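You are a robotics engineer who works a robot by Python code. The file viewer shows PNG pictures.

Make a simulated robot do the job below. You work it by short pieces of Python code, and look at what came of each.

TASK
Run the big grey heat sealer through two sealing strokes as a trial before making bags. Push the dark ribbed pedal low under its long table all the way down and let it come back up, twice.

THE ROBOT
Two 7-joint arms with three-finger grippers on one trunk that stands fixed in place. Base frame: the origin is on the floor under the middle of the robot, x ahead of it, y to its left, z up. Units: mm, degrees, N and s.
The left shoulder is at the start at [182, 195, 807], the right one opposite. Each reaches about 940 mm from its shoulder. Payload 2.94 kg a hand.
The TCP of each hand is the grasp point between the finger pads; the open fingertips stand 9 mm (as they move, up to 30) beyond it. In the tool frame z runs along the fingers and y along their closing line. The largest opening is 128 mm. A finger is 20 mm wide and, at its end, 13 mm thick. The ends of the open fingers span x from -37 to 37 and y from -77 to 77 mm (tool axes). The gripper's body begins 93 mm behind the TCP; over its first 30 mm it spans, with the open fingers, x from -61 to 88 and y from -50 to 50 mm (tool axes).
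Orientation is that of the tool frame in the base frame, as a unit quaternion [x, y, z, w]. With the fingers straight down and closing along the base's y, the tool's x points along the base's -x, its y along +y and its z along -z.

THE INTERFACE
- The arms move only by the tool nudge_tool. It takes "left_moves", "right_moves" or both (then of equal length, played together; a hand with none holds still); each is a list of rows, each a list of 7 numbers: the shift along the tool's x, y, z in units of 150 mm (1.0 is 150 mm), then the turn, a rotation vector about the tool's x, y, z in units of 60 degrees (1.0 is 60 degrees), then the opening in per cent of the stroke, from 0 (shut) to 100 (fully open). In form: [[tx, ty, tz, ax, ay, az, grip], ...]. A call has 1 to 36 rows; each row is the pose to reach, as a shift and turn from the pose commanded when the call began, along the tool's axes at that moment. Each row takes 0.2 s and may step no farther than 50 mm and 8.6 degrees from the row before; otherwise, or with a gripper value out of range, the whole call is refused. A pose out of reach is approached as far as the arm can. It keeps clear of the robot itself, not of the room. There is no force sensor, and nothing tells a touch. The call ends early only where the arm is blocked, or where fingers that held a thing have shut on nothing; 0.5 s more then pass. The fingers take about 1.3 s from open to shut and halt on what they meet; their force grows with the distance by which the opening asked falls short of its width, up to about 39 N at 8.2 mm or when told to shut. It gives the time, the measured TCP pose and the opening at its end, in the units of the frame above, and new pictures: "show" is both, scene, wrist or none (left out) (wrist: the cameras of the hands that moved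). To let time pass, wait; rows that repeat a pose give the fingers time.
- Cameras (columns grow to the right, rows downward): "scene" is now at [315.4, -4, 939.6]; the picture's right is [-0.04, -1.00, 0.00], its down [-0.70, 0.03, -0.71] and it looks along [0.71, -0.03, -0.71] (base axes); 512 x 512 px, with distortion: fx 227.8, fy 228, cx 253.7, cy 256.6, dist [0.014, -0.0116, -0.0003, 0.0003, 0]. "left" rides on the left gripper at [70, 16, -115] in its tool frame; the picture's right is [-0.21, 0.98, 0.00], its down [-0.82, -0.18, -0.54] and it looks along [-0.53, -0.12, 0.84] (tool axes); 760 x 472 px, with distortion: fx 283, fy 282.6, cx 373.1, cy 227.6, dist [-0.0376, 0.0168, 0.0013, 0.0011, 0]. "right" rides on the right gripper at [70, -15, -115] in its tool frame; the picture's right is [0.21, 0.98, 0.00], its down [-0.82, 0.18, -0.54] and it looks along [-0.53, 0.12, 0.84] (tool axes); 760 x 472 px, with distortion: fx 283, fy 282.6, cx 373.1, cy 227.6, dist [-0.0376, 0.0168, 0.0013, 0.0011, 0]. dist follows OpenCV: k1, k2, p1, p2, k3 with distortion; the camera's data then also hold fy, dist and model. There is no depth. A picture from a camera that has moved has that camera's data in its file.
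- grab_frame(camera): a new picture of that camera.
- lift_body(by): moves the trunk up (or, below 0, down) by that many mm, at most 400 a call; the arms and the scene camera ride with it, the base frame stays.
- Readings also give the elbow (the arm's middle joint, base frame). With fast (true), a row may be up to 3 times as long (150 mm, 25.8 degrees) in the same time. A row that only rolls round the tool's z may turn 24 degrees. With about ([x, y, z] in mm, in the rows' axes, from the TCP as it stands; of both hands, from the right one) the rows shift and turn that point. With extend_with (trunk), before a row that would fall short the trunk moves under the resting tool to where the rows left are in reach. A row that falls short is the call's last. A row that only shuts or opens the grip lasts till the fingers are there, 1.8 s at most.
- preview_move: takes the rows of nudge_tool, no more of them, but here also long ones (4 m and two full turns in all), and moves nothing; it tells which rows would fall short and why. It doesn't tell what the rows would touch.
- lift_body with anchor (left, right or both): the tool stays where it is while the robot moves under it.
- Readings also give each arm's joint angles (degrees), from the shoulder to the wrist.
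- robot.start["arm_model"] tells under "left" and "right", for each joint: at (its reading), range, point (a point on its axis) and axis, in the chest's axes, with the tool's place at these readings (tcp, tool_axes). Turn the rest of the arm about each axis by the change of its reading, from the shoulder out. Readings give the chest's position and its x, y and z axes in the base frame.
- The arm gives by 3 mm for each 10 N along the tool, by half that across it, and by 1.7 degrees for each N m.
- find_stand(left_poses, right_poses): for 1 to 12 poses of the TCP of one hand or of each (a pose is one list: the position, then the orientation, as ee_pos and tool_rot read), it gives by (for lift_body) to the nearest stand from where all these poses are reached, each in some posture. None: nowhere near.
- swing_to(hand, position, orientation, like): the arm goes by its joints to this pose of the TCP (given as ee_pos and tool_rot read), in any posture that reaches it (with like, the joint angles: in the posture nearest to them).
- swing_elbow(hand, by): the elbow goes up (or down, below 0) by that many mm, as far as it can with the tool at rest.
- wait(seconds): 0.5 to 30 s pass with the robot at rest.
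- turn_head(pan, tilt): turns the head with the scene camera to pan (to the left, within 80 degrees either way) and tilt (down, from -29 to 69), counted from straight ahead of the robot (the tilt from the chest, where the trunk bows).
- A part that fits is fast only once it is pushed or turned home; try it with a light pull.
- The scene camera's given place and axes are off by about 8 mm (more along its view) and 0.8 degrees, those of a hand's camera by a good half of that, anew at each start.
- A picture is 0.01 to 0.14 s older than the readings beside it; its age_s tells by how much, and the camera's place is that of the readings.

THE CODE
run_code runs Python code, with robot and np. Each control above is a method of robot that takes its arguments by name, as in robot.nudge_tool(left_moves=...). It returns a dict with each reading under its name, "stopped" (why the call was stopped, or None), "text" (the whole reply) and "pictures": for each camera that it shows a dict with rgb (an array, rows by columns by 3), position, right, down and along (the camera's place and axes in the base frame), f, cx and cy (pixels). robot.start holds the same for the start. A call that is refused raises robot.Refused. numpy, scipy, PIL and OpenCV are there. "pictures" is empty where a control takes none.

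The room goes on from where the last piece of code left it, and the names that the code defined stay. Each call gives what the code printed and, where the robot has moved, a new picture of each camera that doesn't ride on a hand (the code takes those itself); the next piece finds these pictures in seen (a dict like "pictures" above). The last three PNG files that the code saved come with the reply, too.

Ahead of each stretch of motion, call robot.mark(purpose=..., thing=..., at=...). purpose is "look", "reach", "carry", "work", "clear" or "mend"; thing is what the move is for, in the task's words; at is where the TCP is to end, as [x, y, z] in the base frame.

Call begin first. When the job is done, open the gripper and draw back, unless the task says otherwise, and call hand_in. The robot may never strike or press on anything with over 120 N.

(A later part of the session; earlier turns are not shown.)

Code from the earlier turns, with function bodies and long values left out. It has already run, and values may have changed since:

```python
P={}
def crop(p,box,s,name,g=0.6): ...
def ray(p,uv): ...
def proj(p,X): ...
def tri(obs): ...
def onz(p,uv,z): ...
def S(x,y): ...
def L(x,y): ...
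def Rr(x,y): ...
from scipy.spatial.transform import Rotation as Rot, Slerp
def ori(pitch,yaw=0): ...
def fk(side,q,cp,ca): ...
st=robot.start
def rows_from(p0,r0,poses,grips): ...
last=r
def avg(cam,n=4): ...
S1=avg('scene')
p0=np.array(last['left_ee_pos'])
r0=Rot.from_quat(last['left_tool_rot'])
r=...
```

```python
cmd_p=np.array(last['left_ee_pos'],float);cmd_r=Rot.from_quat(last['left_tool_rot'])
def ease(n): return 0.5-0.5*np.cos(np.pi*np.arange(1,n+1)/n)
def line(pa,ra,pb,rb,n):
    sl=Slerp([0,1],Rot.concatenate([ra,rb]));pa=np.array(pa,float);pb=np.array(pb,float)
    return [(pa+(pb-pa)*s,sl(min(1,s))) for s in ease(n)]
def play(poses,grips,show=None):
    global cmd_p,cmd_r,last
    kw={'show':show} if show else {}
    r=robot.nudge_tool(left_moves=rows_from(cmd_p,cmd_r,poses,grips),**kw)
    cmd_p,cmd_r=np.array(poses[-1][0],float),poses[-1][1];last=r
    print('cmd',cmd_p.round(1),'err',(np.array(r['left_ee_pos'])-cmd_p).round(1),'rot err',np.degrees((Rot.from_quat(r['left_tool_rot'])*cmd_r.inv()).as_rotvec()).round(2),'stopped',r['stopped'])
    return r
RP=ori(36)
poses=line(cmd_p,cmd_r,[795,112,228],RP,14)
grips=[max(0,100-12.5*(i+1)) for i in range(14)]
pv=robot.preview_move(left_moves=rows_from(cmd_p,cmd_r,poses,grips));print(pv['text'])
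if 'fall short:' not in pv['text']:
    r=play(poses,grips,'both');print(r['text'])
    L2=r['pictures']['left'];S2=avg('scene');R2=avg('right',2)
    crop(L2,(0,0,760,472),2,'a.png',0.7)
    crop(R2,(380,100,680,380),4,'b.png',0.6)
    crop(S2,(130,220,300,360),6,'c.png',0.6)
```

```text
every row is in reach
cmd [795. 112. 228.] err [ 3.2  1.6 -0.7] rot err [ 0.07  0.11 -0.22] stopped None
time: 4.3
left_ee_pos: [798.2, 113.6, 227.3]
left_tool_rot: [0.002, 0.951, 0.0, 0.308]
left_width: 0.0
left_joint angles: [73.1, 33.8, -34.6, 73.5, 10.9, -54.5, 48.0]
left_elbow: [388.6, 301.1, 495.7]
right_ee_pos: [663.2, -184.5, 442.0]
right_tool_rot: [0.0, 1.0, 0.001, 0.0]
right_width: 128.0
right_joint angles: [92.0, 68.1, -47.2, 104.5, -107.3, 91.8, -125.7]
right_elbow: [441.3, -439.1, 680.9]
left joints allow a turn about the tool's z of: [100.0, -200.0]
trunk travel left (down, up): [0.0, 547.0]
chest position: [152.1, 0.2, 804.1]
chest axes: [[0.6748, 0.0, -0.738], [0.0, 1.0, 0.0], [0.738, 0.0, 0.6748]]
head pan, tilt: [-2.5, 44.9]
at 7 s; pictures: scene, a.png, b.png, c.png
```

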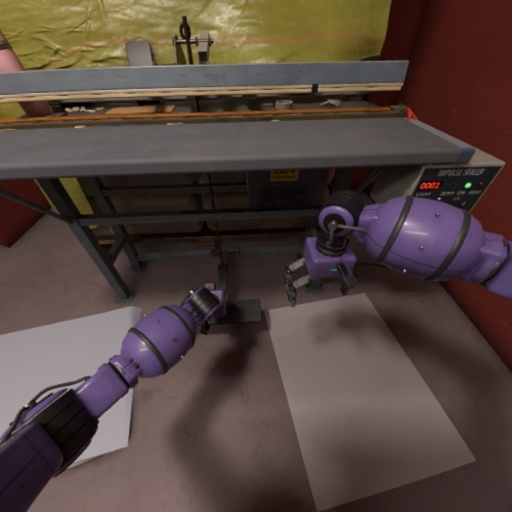

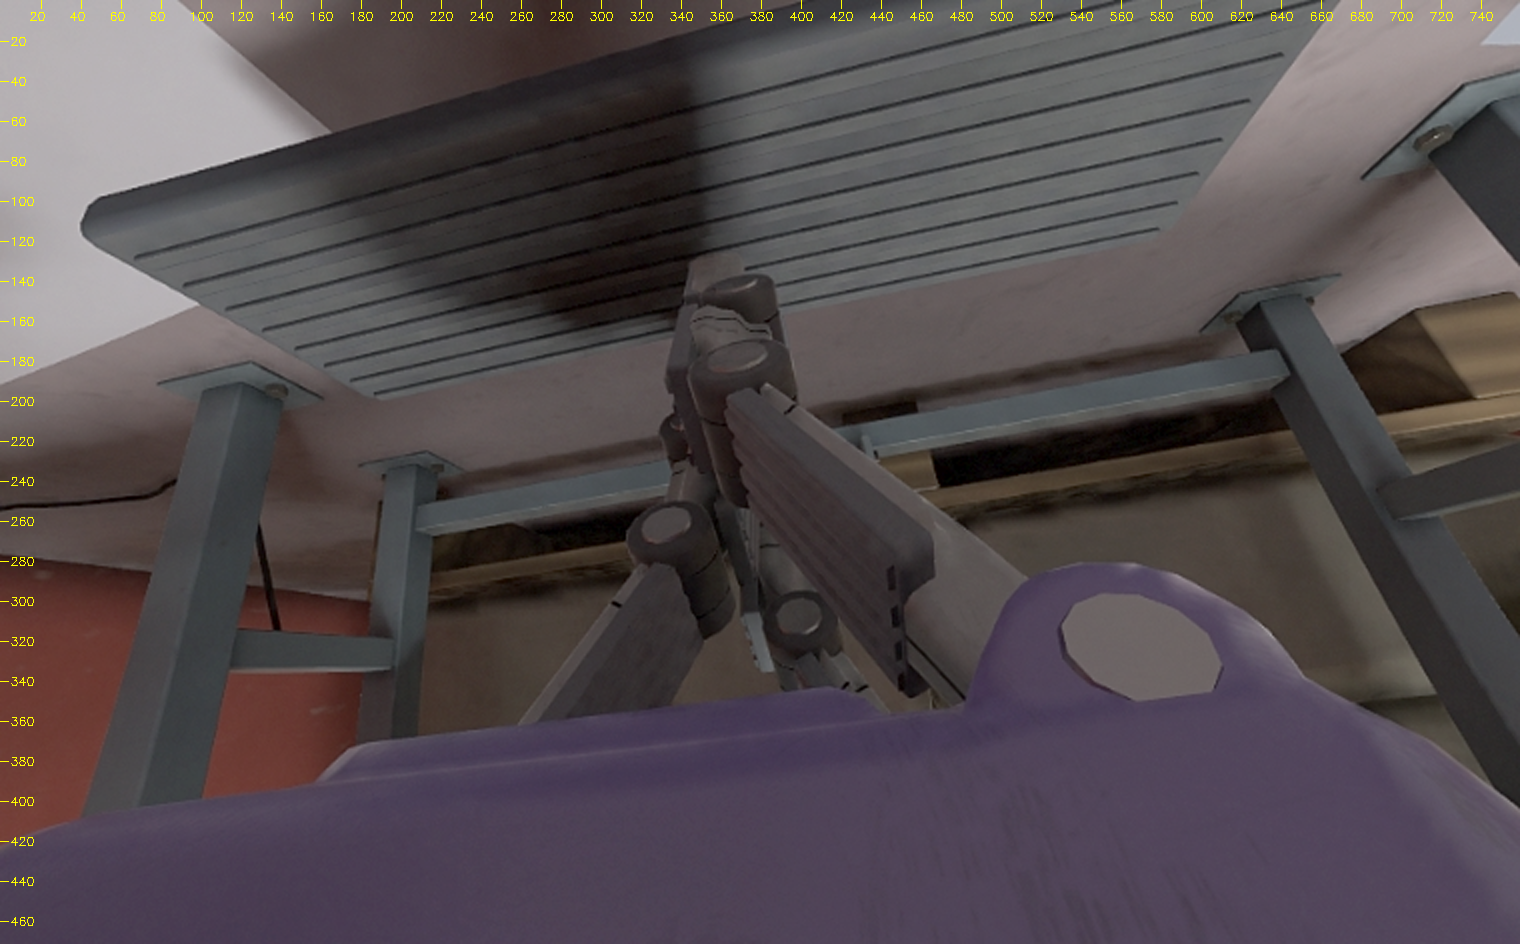

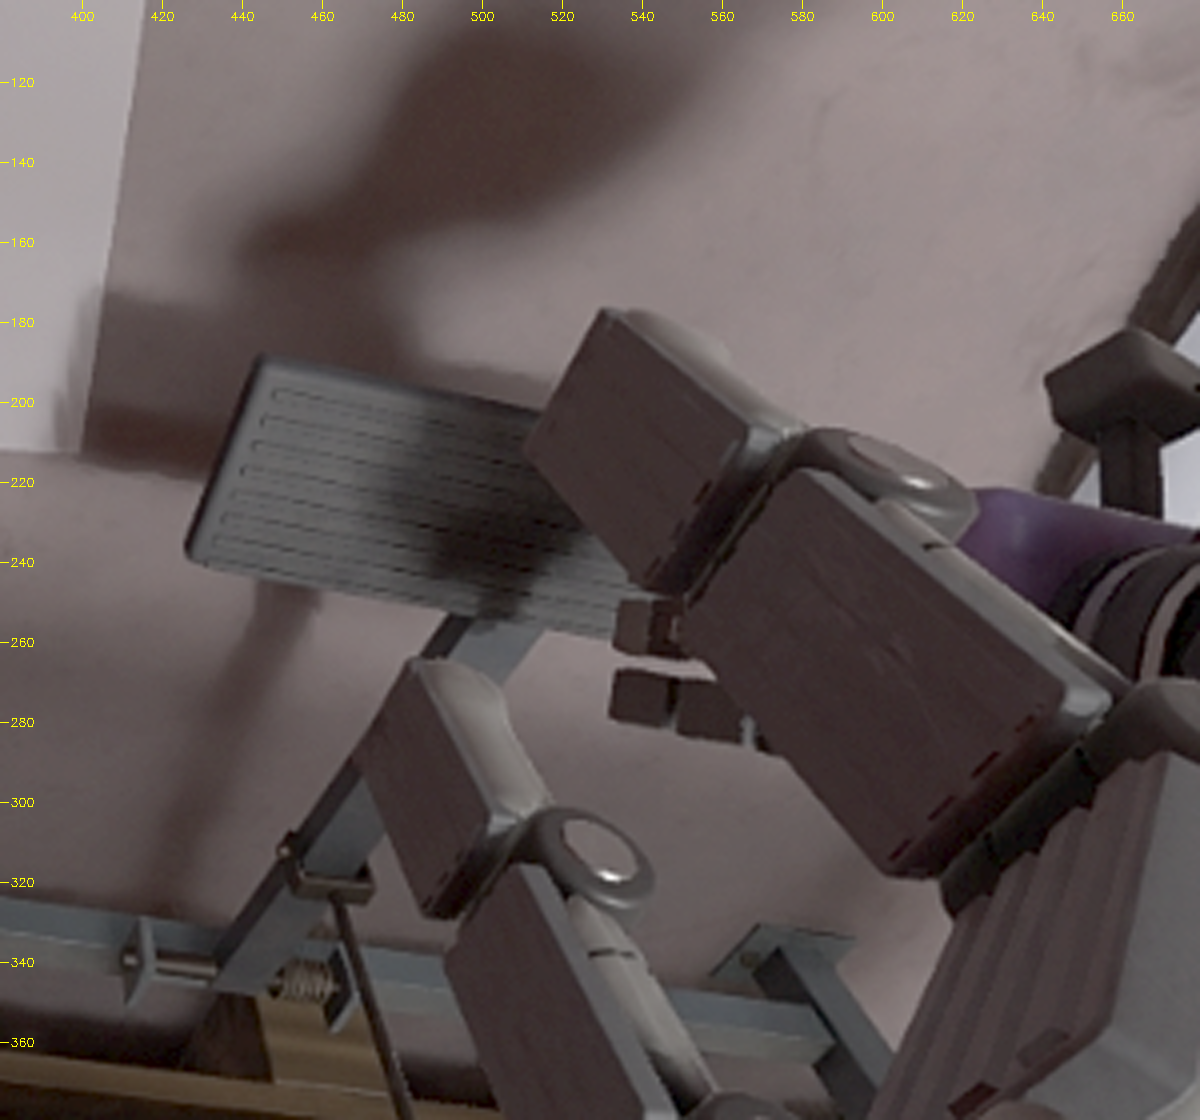

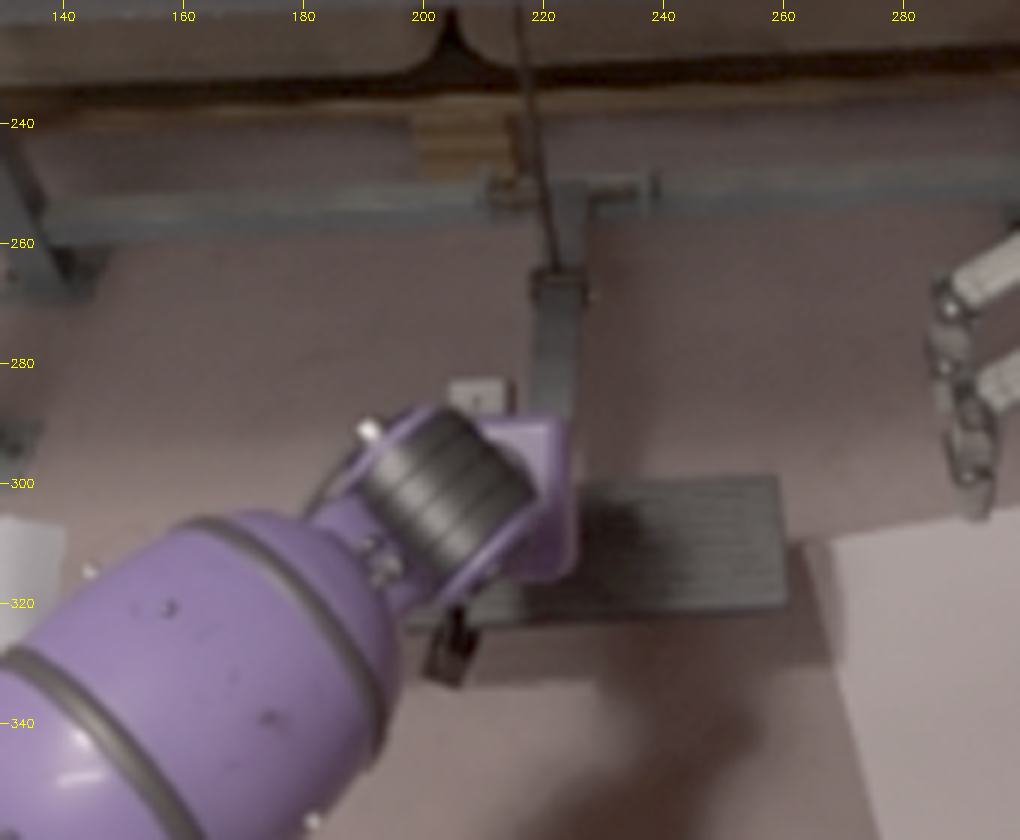

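```python
print({k:v for k,v in L2.items() if k!='rgb'})
print('far left',tri([(L2,(1165/2,238/2)),L(900,306)]))
print('near right',tri([(L2,(78/2,232/2)),L(84,246)]),tri([(L2,(78/2,232/2)),Rr(256,101)]))
print('far right',tri([(L2,(372/2,402/2)),Rr(172,344)]))
print('foot R',tri([(L2,(158/2,383/2)),(P['right'],(531/2,428/2))]))
# fingertip
o,d=ray(L2,(357,127))
pe=np.array(last['left_ee_pos']);re=Rot.from_quat(last['left_tool_rot'])
ot=re.inv().apply(o-pe);dt=re.inv().apply(d)
print(ot,dt)
for z in (10,15,20,25,30):
    t=ot+dt*(z-ot[2])/dt[2];print(t.round(1),(pe+re.apply(t)).round(1))
X,e=tri([(L2,(357,127)),(R2,(380+618/4-.5,100+602/4-.5))]);print('tip',X,e,re.inv().apply(X-pe))
```

```text
{'position': array([672.8, 128.9, 279.6]), 'right': array([0.1781, 0.9759, 0.1261]), 'down': array([ 0.3469, -0.1823,  0.92  ]), 'along': array([ 0.9208, -0.1201, -0.371 ]), 'f': 283.0, 'cx': 373.1, 'cy': 227.6, 'fy': 282.6, 'dist': array([-0.0376,  0.0168,  0.0013,  0.0011,  0.    ]), 'model': 'radial', 'age_s': 0.04}
far left (array([848.6, 264.1, 153.6]), [4.0, 4.0])
near right (array([751.2, -49.1, 149.7]), [3.5, 3.5]) (array([753.6, -49.1, 149. ]), [1.3, 1.3])
far right (array([850.9, -47.9, 152.4]), [0.9, 0.9])
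foot R (array([ 983.8, -386. ,   -4.5]), [0.5, 0.5])
[  70.98735436   14.88698769 -115.90389605] [-0.20918187 -0.10214924  0.97252685]
[43.9  1.7 10. ] [768.5 115.4 193.5]
[42.8  1.1 15. ] [772.3 114.9 190. ]
[41.8  0.6 20. ] [776.1 114.3 186.6]
[40.7  0.1 25. ] [779.9 113.8 183.2]
[39.6 -0.4 30. ] [783.7 113.3 179.8]
tip [801.2 116.1 179.7] [12.4, 12.4] [25.48438168  2.45271423 40.31799205]
at 7 s; pictures: none, as the robot has not moved
```

```python
robot.mark(purpose='work',thing='dark ribbed pedal',at=[795,112,143])
poses=line(cmd_p,cmd_r,[795,112,143],RP,7)
r=play(poses,[0]*7,'both');print(r['text'])
def views(r):
    Ls=r['pictures']['left'];Ss=r['pictures']['scene']
    crop(Ls,(0,0,760,472),2,'a.png',0.7)
    crop(Ss,(150,0,512,340),3,'b.png',0.8)
    crop(Ss,(400,150,512,220),6,'c.png',0.9)
    return Ls,Ss
L3,S3=views(r);R3=avg('right',1)
```

```text
cmd [795. 112. 143.] err [ 1.5  1.1 15.1] rot err [ 0.32  1.34 -0.62] stopped None
time: 8.5
left_ee_pos: [796.5, 113.1, 158.1]
left_tool_rot: [0.006, 0.955, 0.001, 0.298]
left_width: 0.0
left_joint angles: [74.9, 28.7, -36.6, 57.6, 9.5, -43.6, 47.5]
left_elbow: [392.0, 265.5, 488.6]
right_ee_pos: [661.9, -183.6, 444.2]
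right_tool_rot: [0.0, 1.0, 0.0, 0.002]
right_width: 128.0
right_joint angles: [92.0, 68.1, -47.2, 104.5, -107.3, 91.9, -125.7]
right_elbow: [441.3, -439.1, 680.9]
left joints allow a turn about the tool's z of: [110.0, -210.0]
trunk travel left (down, up): [0.0, 547.0]
chest position: [149.6, 0.4, 804.3]
chest axes: [[0.6775, 0.0003, -0.7356], [0.0, 1.0, 0.0004], [0.7356, -0.0003, 0.6775]]
head pan, tilt: [-2.5, 44.9]
at 11 s; pictures: scene, a.png, b.png, c.png
```

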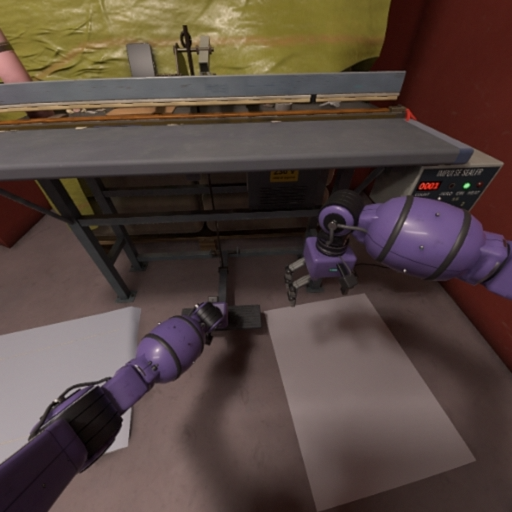

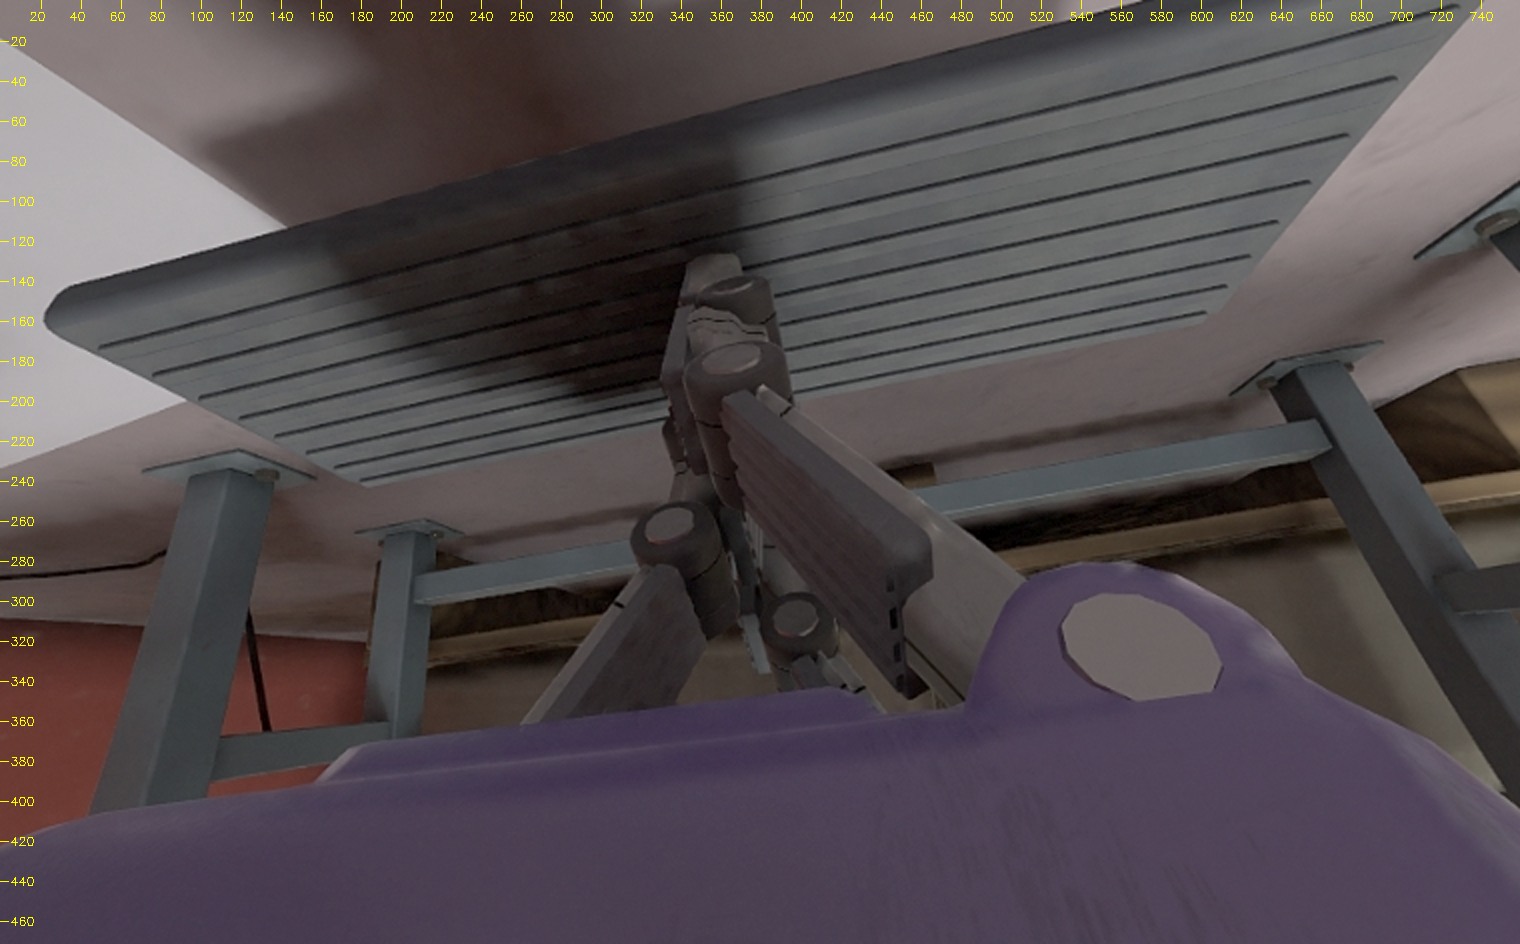

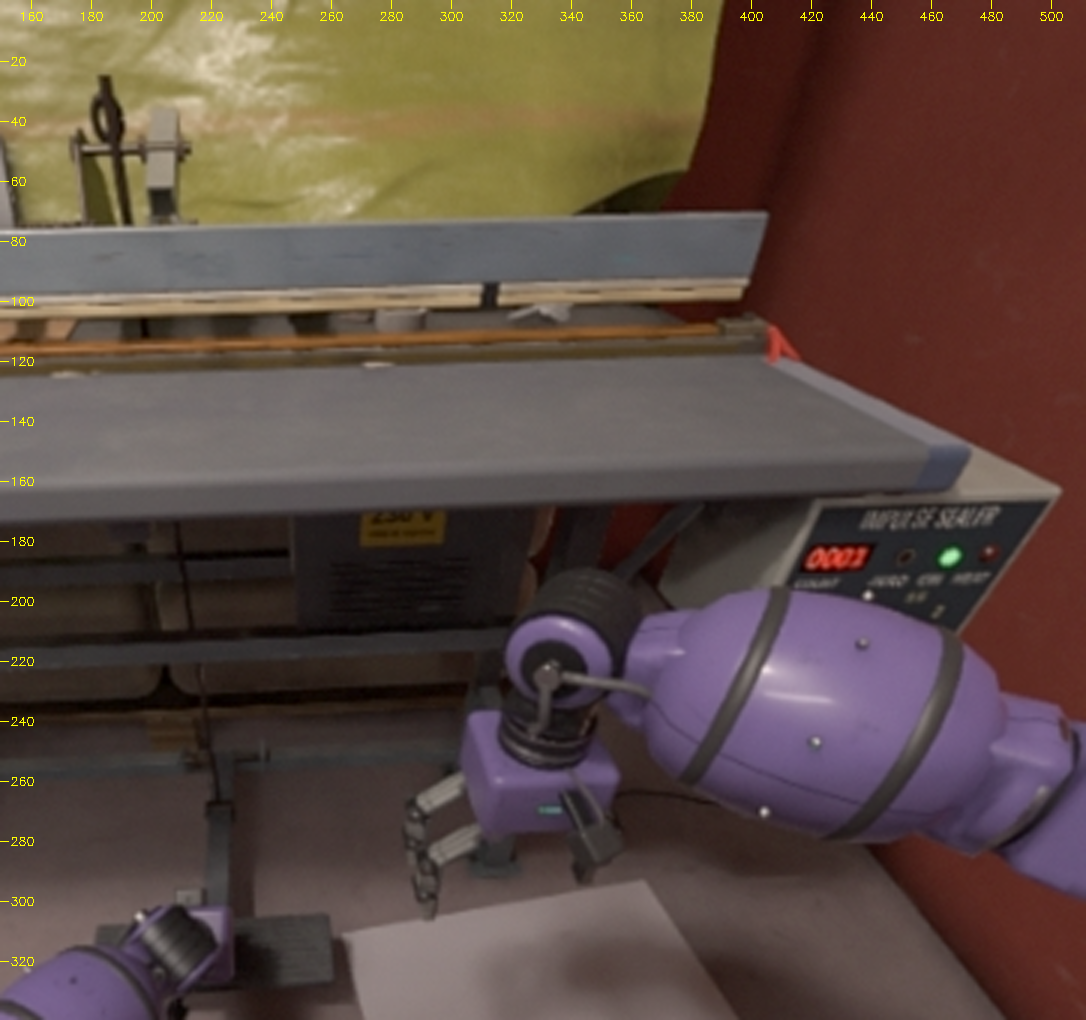

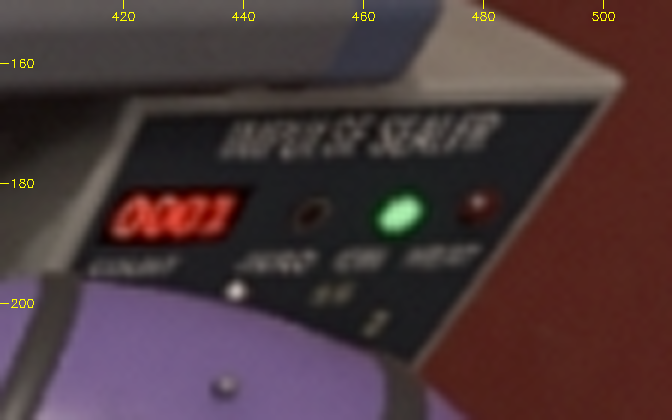

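```python
def ony(p,uv,y):
    o,d=ray(p,uv);return (o+d*(y-o[1])/d[1]).round(1)
print('rest',ony(L2,(135/2,257/2),-43),ony(L2,(375/2,394/2),-43),ony(L2,(1159/2,228/2),258))
print('now ',ony(L3,(99/2,346/2),-43),ony(L3,(361/2,480/2),-43),ony(L3,(1206/2,312/2),258))
for Sx in (S2,S3):
    print(np.c_[np.arange(84,118),Sx['rgb'][84:118,352:362].mean(1).round()].astype(int).tolist())
```

```text
rest [763.4 -43.  152. ] [847.7 -43.  152.1] [846.1 258.  155. ]
now  [760.3 -43.  113. ] [844.6 -43.  120.5] [842.1 258.  124.1]
[[84, 136, 120, 104], [85, 131, 112, 91], [86, 120, 98, 72], [87, 143, 117, 85], [88, 152, 124, 89], [89, 147, 120, 86], [90, 122, 98, 72], [91, 78, 61, 45], [92, 66, 56, 48], [93, 56, 48, 44], [94, 40, 32, 27], [95, 24, 16, 9], [96, 26, 17, 10], [97, 36, 27, 22], [98, 36, 28, 23], [99, 32, 25, 20], [100, 35, 28, 22], [101, 50, 43, 37], [102, 57, 49, 43], [103, 58, 50, 44], [104, 60, 51, 45], [105, 63, 53, 45], [106, 70, 54, 43], [107, 87, 59, 39], [108, 109, 68, 36], [109, 119, 73, 34], [110, 100, 59, 23], [111, 79, 50, 24], [112, 86, 66, 49], [113, 77, 62, 49], [114, 69, 56, 40], [115, 58, 44, 25], [116, 55, 42, 22], [117, 55, 43, 27]]
[[84, 72, 76, 79], [85, 71, 78, 81], [86, 71, 79, 83], [87, 72, 78, 82], [88, 72, 76, 79], [89, 74, 76, 79], [90, 75, 75, 79], [91, 74, 72, 74], [92, 76, 69, 66], [93, 108, 96, 86], [94, 127, 112, 97], [95, 124, 105, 86], [96, 112, 90, 68], [97, 130, 106, 78], [98, 132, 107, 77], [99, 122, 100, 73], [100, 76, 59, 41], [101, 46, 34, 23], [102, 50, 41, 34], [103, 57, 49, 43], [104, 59, 51, 44], [105, 60, 52, 45], [106, 61, 51, 44], [107, 66, 52, 42], [108, 81, 56, 37], [109, 102, 64, 34], [110, 113, 68, 31], [111, 101, 61, 27], [112, 72, 44, 19], [113, 74, 55, 39], [114, 71, 57, 43], [115, 67, 53, 37], [116, 59, 44, 25], [117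, 56, 42, 22]]
at 11 s; pictures: none, as the robot has not moved
```

```python
robot.mark(purpose='work',thing='dark ribbed pedal',at=[795,112,94])
poses=line(cmd_p,cmd_r,[795,112,94],RP,6)
r=play(poses,[0]*6,'both');print(r['text'])
L4,S4=views(r)
print(np.c_[np.arange(100,118),S4['rgb'][100:118,352:362].mean(1).round()].astype(int).tolist())
```

```text
cmd [795. 112.  94.] err [ 2.2  1.  14.3] rot err [ 0.58  1.67 -0.66] stopped None
time: 12.4
left_ee_pos: [797.2, 113.0, 108.3]
left_tool_rot: [0.007, 0.955, 0.003, 0.295]
left_width: 0.0
left_joint angles: [78.4, 22.9, -37.0, 40.2, 7.8, -32.7, 47.0]
left_elbow: [406.7, 224.4, 491.4]
right_ee_pos: [661.8, -183.6, 444.5]
right_tool_rot: [0.0, 1.0, 0.0, 0.002]
right_width: 128.0
right_joint angles: [92.0, 68.1, -47.2, 104.5, -107.3, 91.9, -125.7]
right_elbow: [441.3, -439.1, 680.9]
left joints allow a turn about the tool's z of: [120.0, -210.0]
trunk travel left (down, up): [0.0, 547.0]
chest position: [149.2, 0.3, 804.4]
chest axes: [[0.6778, 0.0004, -0.7353], [0.0, 1.0, 0.0006], [0.7353, -0.0004, 0.6778]]
head pan, tilt: [-2.5, 44.9]
[[100, 67, 70, 74], [101, 68, 69, 72], [102, 68, 67, 68], [103, 69, 63, 60], [104, 91, 81, 72], [105, 112, 98, 85], [106, 103, 86, 70], [107, 94, 76, 55], [108, 110, 88, 63], [109, 112, 86, 58], [110, 106, 76, 45], [111, 89, 57, 28], [112, 67, 39, 17], [113, 69, 49, 33], [114, 72, 57, 44], [115, 68, 54, 39], [116, 59, 45, 26], [117, 56, 42, 21]]
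at 13 s; pictures: scene, a.png, b.png, c.png
```

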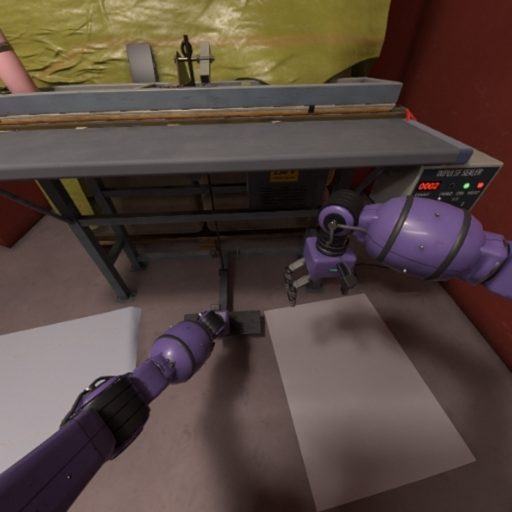

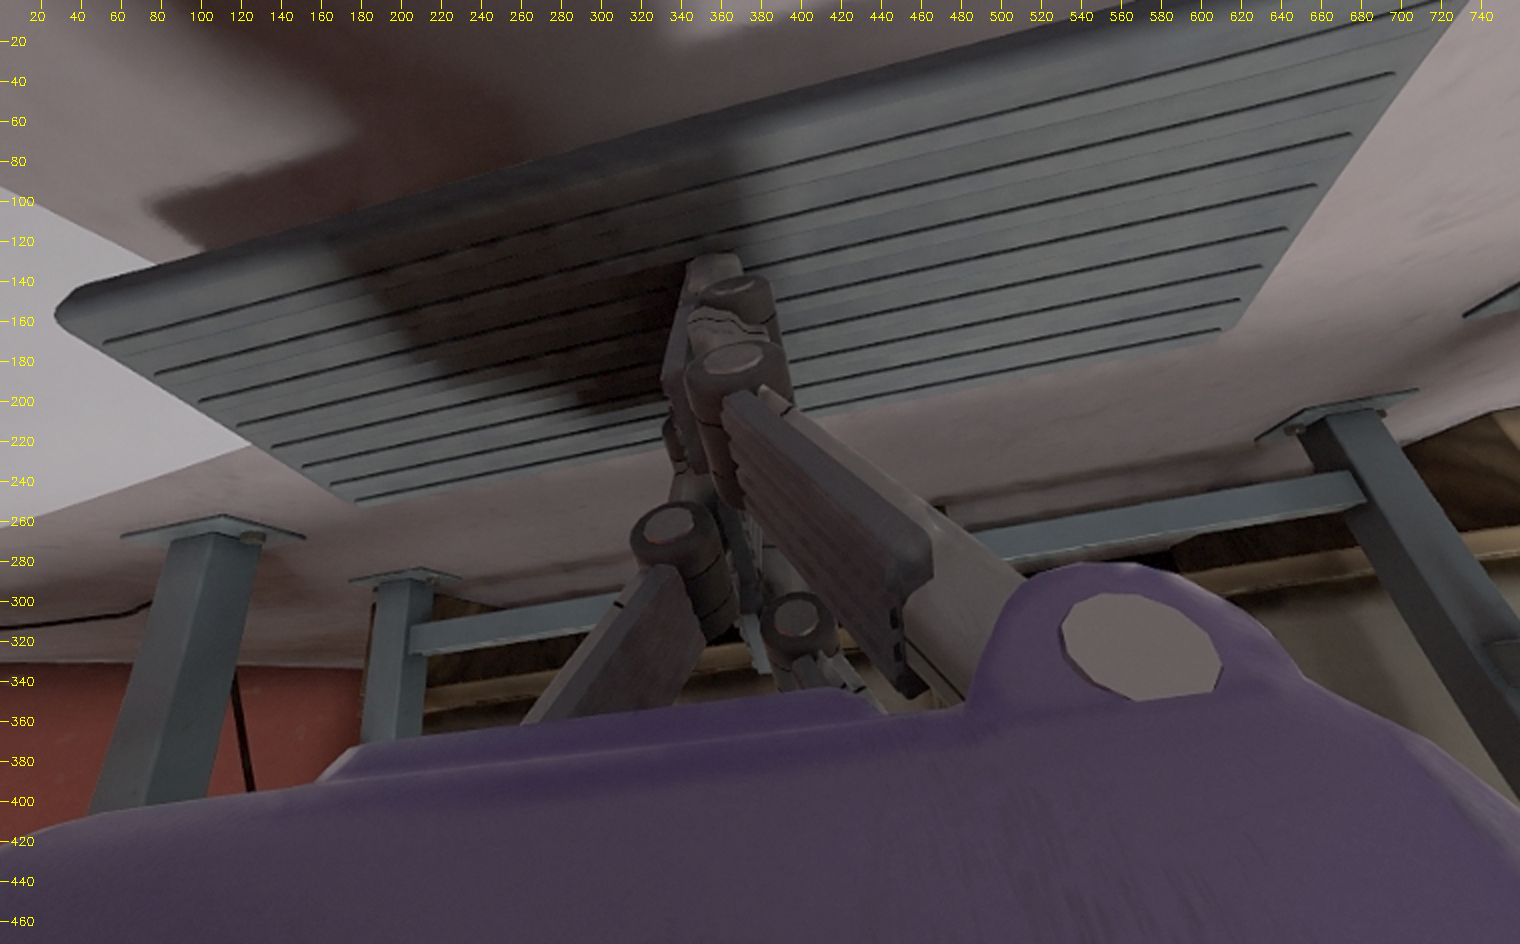

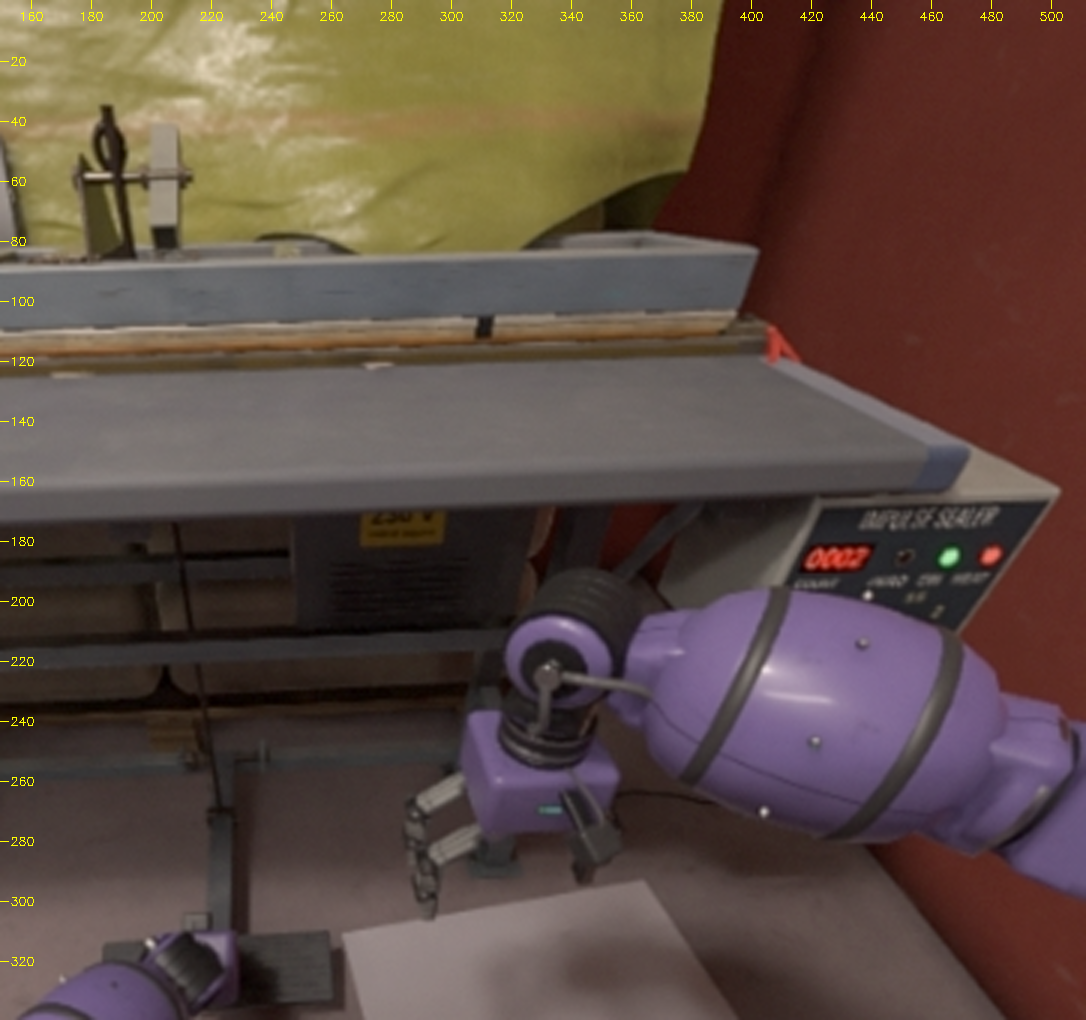

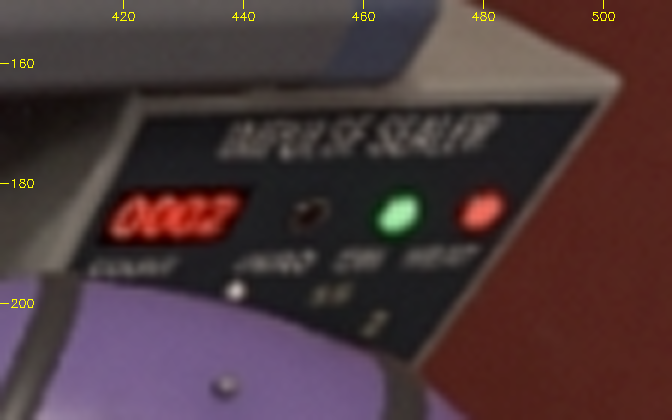

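```python
robot.mark(purpose='work',thing='dark ribbed pedal',at=[795,112,89])
poses=line(cmd_p,cmd_r,[795,112,89],RP,2)
r=play(poses,[0]*2,'both');print(r['text'])
L5,S5=views(r)
print(np.c_[np.arange(100,118),S5['rgb'][100:118,352:362].mean(1).round()].astype(int).tolist())
```

```text
cmd [795. 112.  89.] err [ 3.1 -0.3 18.7] rot err [ 0.72  1.67 -0.73] stopped None
time: 13.7
left_ee_pos: [798.1, 111.7, 107.7]
left_tool_rot: [0.008, 0.955, 0.004, 0.295]
left_width: 0.0
left_joint angles: [78.8, 22.6, -37.0, 39.2, 8.2, -32.3, 46.5]
left_elbow: [409.4, 219.5, 490.4]
right_ee_pos: [659.9, -183.7, 443.9]
right_tool_rot: [0.0, 1.0, 0.0, 0.003]
right_width: 128.0
right_joint angles: [92.0, 68.1, -47.2, 104.5, -107.3, 91.9, -125.7]
right_elbow: [441.3, -439.1, 680.9]
left joints allow a turn about the tool's z of: [120.0, -210.0]
trunk travel left (down, up): [0.0, 547.0]
chest position: [148.5, -1.5, 805.7]
chest axes: [[0.6784, 0.0005, -0.7347], [-0.0001, 1.0, 0.0006], [0.7347, -0.0003, 0.6784]]
head pan, tilt: [-2.5, 44.9]
[[100, 66, 70, 74], [101, 66, 69, 72], [102, 66, 67, 70], [103, 65, 63, 63], [104, 64, 58, 54], [105, 89, 78, 68], [106, 102, 88, 74], [107, 93, 76, 58], [108, 107, 88, 66], [109, 105, 82, 56], [110, 97, 70, 43], [111, 84, 54, 27], [112, 69, 42, 18], [113, 60, 40, 23], [114, 69, 55, 41], [115, 70, 56, 40], [116, 61, 47, 27], [117, 57, 42, 20]]
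at 14 s; pictures: scene, a.png, b.png, c.png
```

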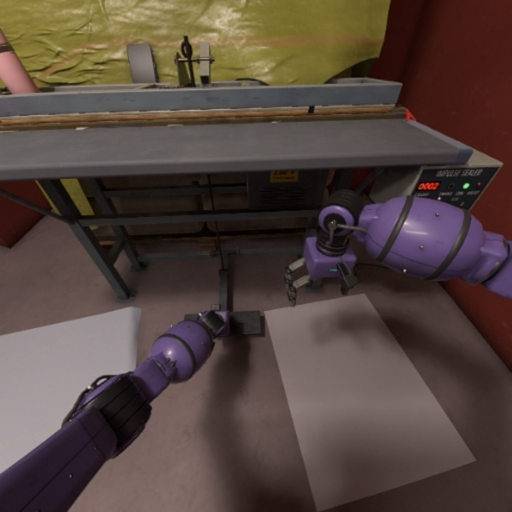

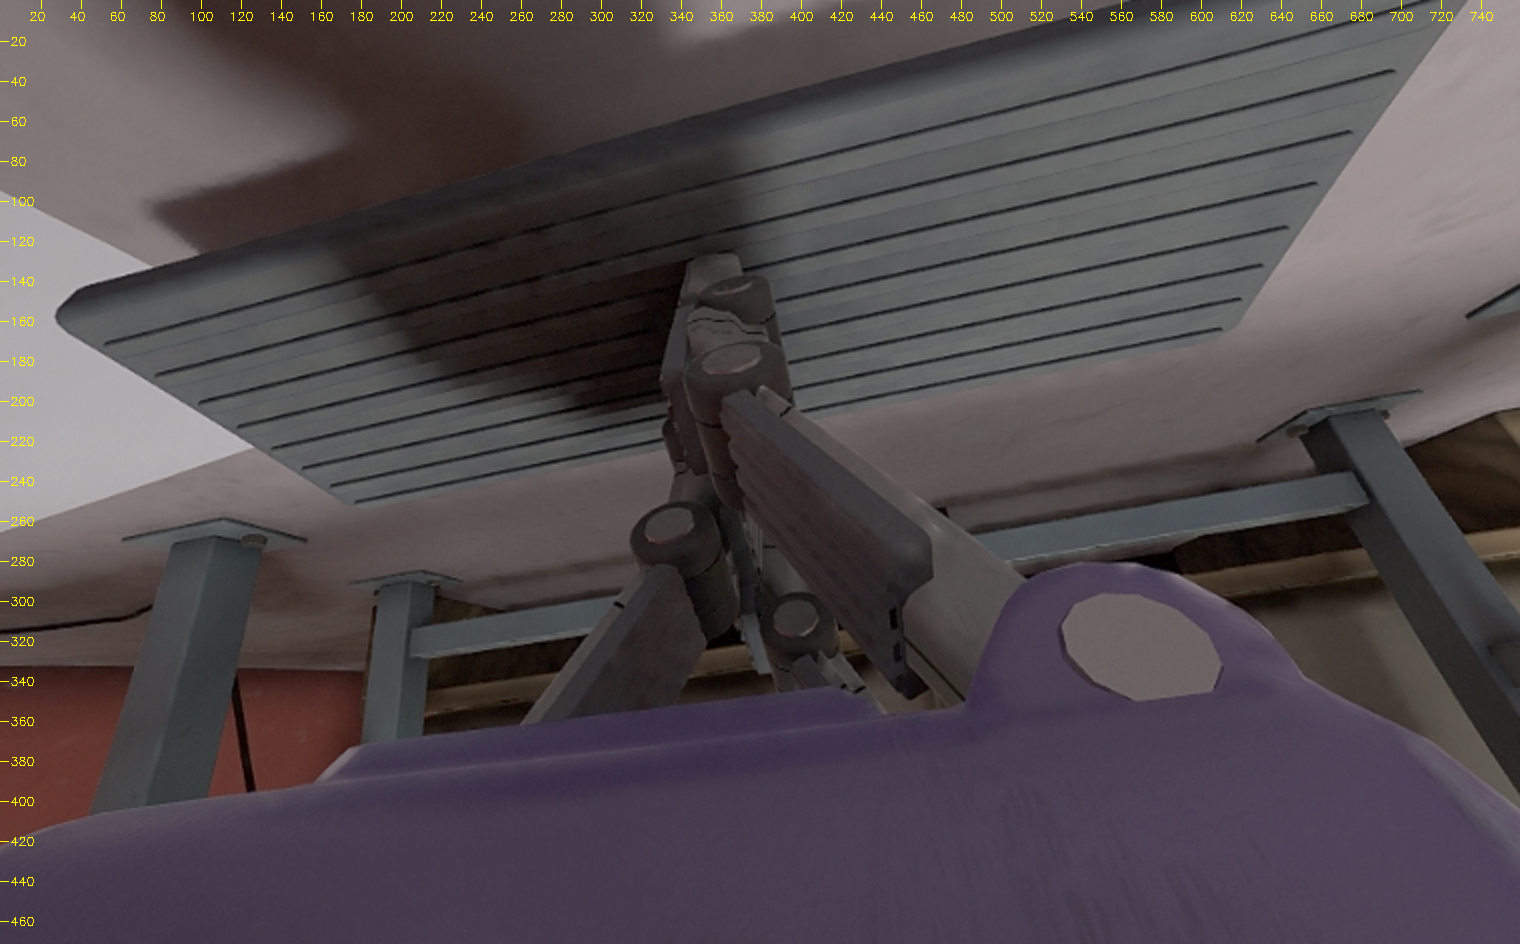

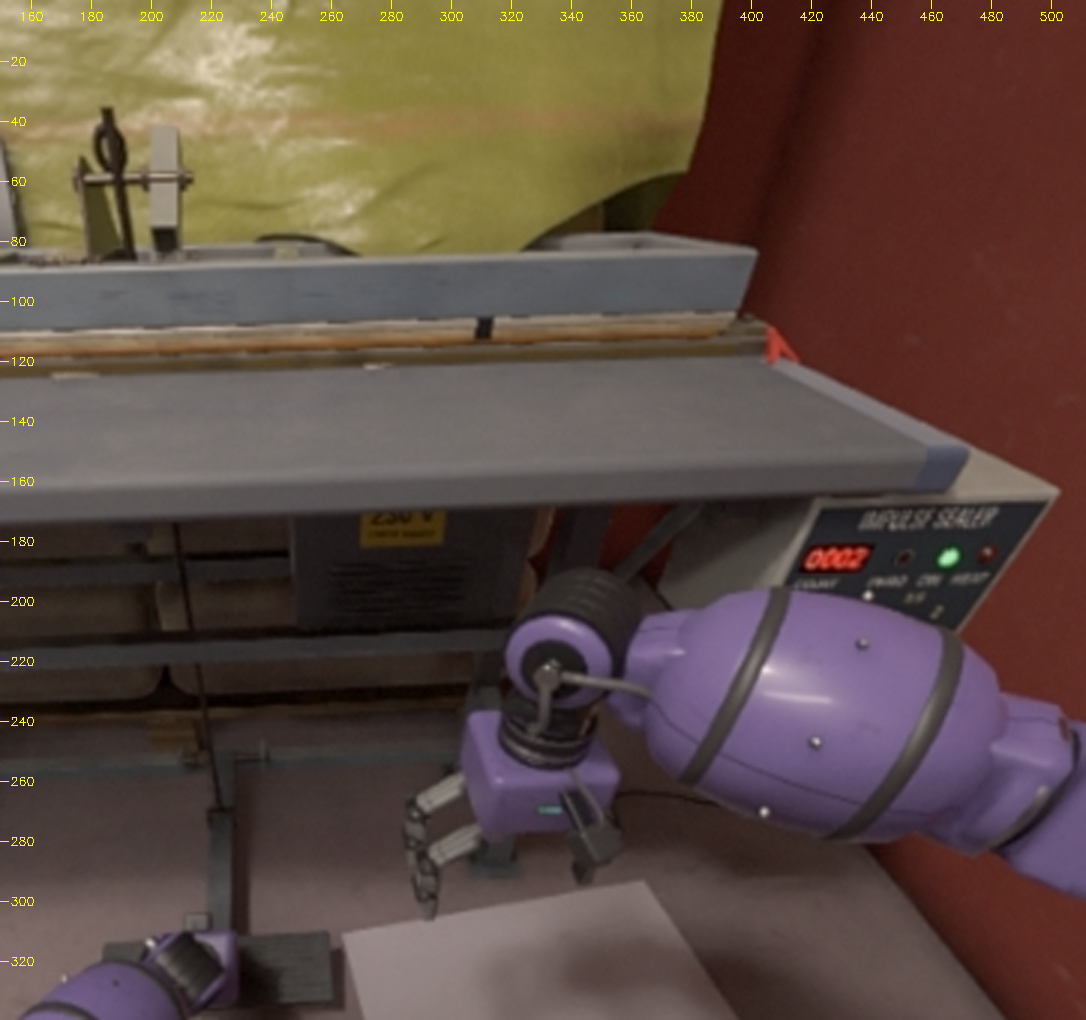

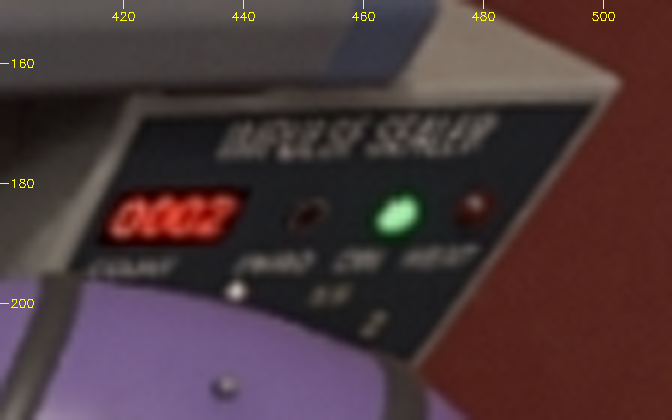

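```python
robot.mark(purpose='work',thing='dark ribbed pedal',at=[795,112,210])
poses=line(cmd_p,cmd_r,[795,112,210],RP,8)
r=play(poses,[0]*8,'both');print(r['text'])
L6,S6=views(r)
print(np.c_[np.arange(84,96),S6['rgb'][84:96,352:362].mean(1).round()].astype(int).tolist())
print('rest marks expected at',proj(L6,[[763.4,-43,152],[847.7,-43,152.1],[846.1,258,155]])*2)
```

```text
cmd [795. 112. 210.] err [ 1.5 -0.1 -0.8] rot err [-0.11 -0.11 -0.04] stopped None
time: 16.5
left_ee_pos: [796.5, 111.9, 209.2]
left_tool_rot: [0.0, 0.951, -0.001, 0.31]
left_width: 0.0
left_joint angles: [73.4, 32.9, -36.0, 70.2, 9.9, -51.5, 49.5]
left_elbow: [385.9, 292.3, 495.7]
right_ee_pos: [662.4, -183.5, 442.7]
right_tool_rot: [0.0, 1.0, 0.0, 0.0]
right_width: 128.0
right_joint angles: [92.0, 68.1, -47.2, 104.5, -107.3, 91.8, -125.7]
right_elbow: [441.3, -439.1, 680.9]
left joints allow a turn about the tool's z of: [100.0, -200.0]
trunk travel left (down, up): [0.0, 547.0]
chest position: [151.8, 0.6, 804.4]
chest axes: [[0.6749, 0.0, -0.7379], [0.0, 1.0, 0.0], [0.7379, 0.0, 0.6749]]
head pan, tilt: [-2.5, 44.9]
[[84, 136, 119, 103], [85, 129, 109, 89], [86, 119, 96, 71], [87, 142, 117, 84], [88, 154, 126, 90], [89, 148, 121, 88], [90, 118, 95, 70], [91, 74, 57, 42], [92, 65, 55, 48], [93, 52, 45, 41], [94, 36, 29, 24], [95, 23, 14, 8]]
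rest marks expected at [[ 113.08727346  307.03726357]
 [ 368.08770433  430.8055855 ]
 [1180.37622994  271.59135238]]
at 17 s; pictures: scene, a.png, b.png, c.png
```

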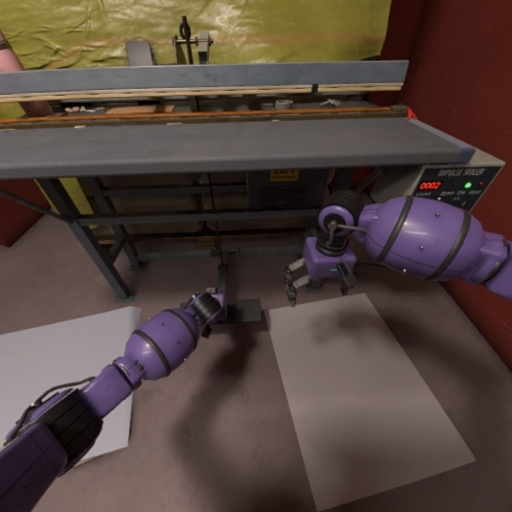

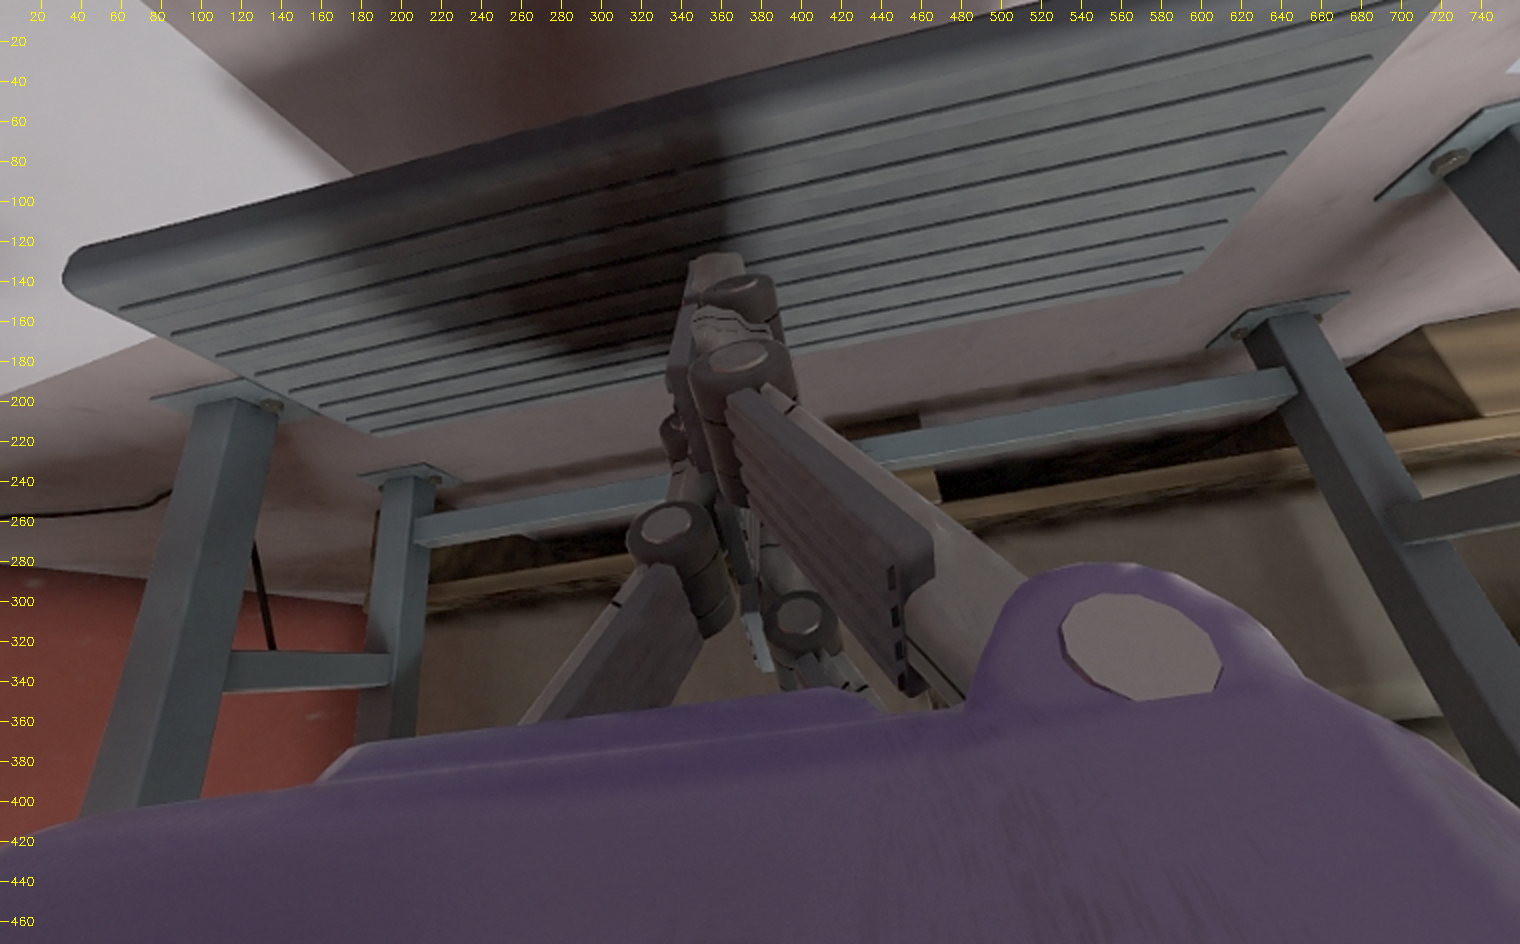

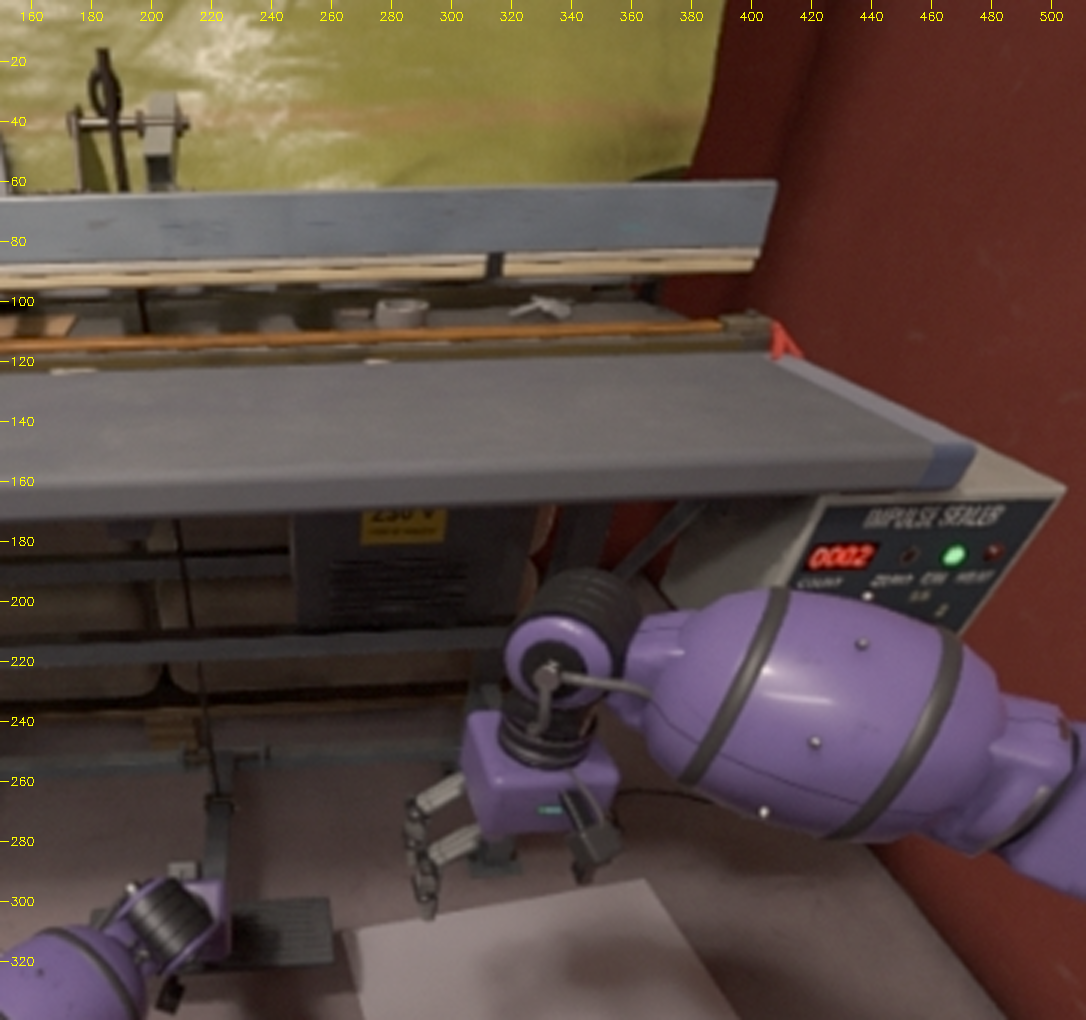

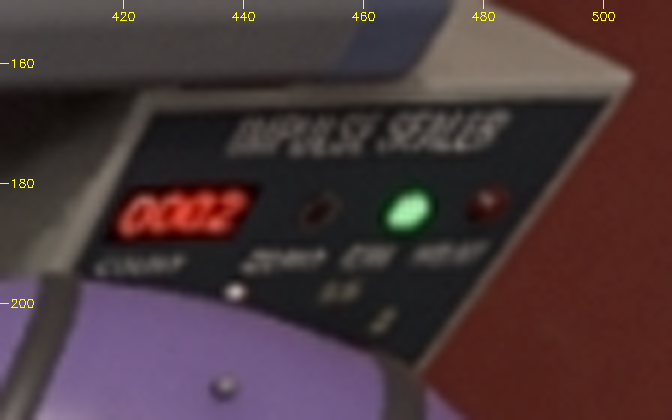

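```python
robot.mark(purpose='work',thing='dark ribbed pedal',at=[795,112,90])
poses=line(cmd_p,cmd_r,[795,112,90],RP,11)
r=play(poses,[0]*11,'both');print(r['time'],r['left_ee_pos'])
if r['stopped'] is None:
    w=robot.wait(seconds=0.8);print(w['time'],w['left_ee_pos'])
L7,S7=views(r)
```

```text
cmd [795. 112.  90.] err [-0.8 -0.4 40.3] rot err [ 0.72  3.01 -0.73] stopped stopped in row 11 (left hand): the arm was blocked; the commanded pose is now the measured one
20.8 [794.2, 111.6, 130.3]
at 21 s; pictures: scene, a.png, b.png, c.png
```

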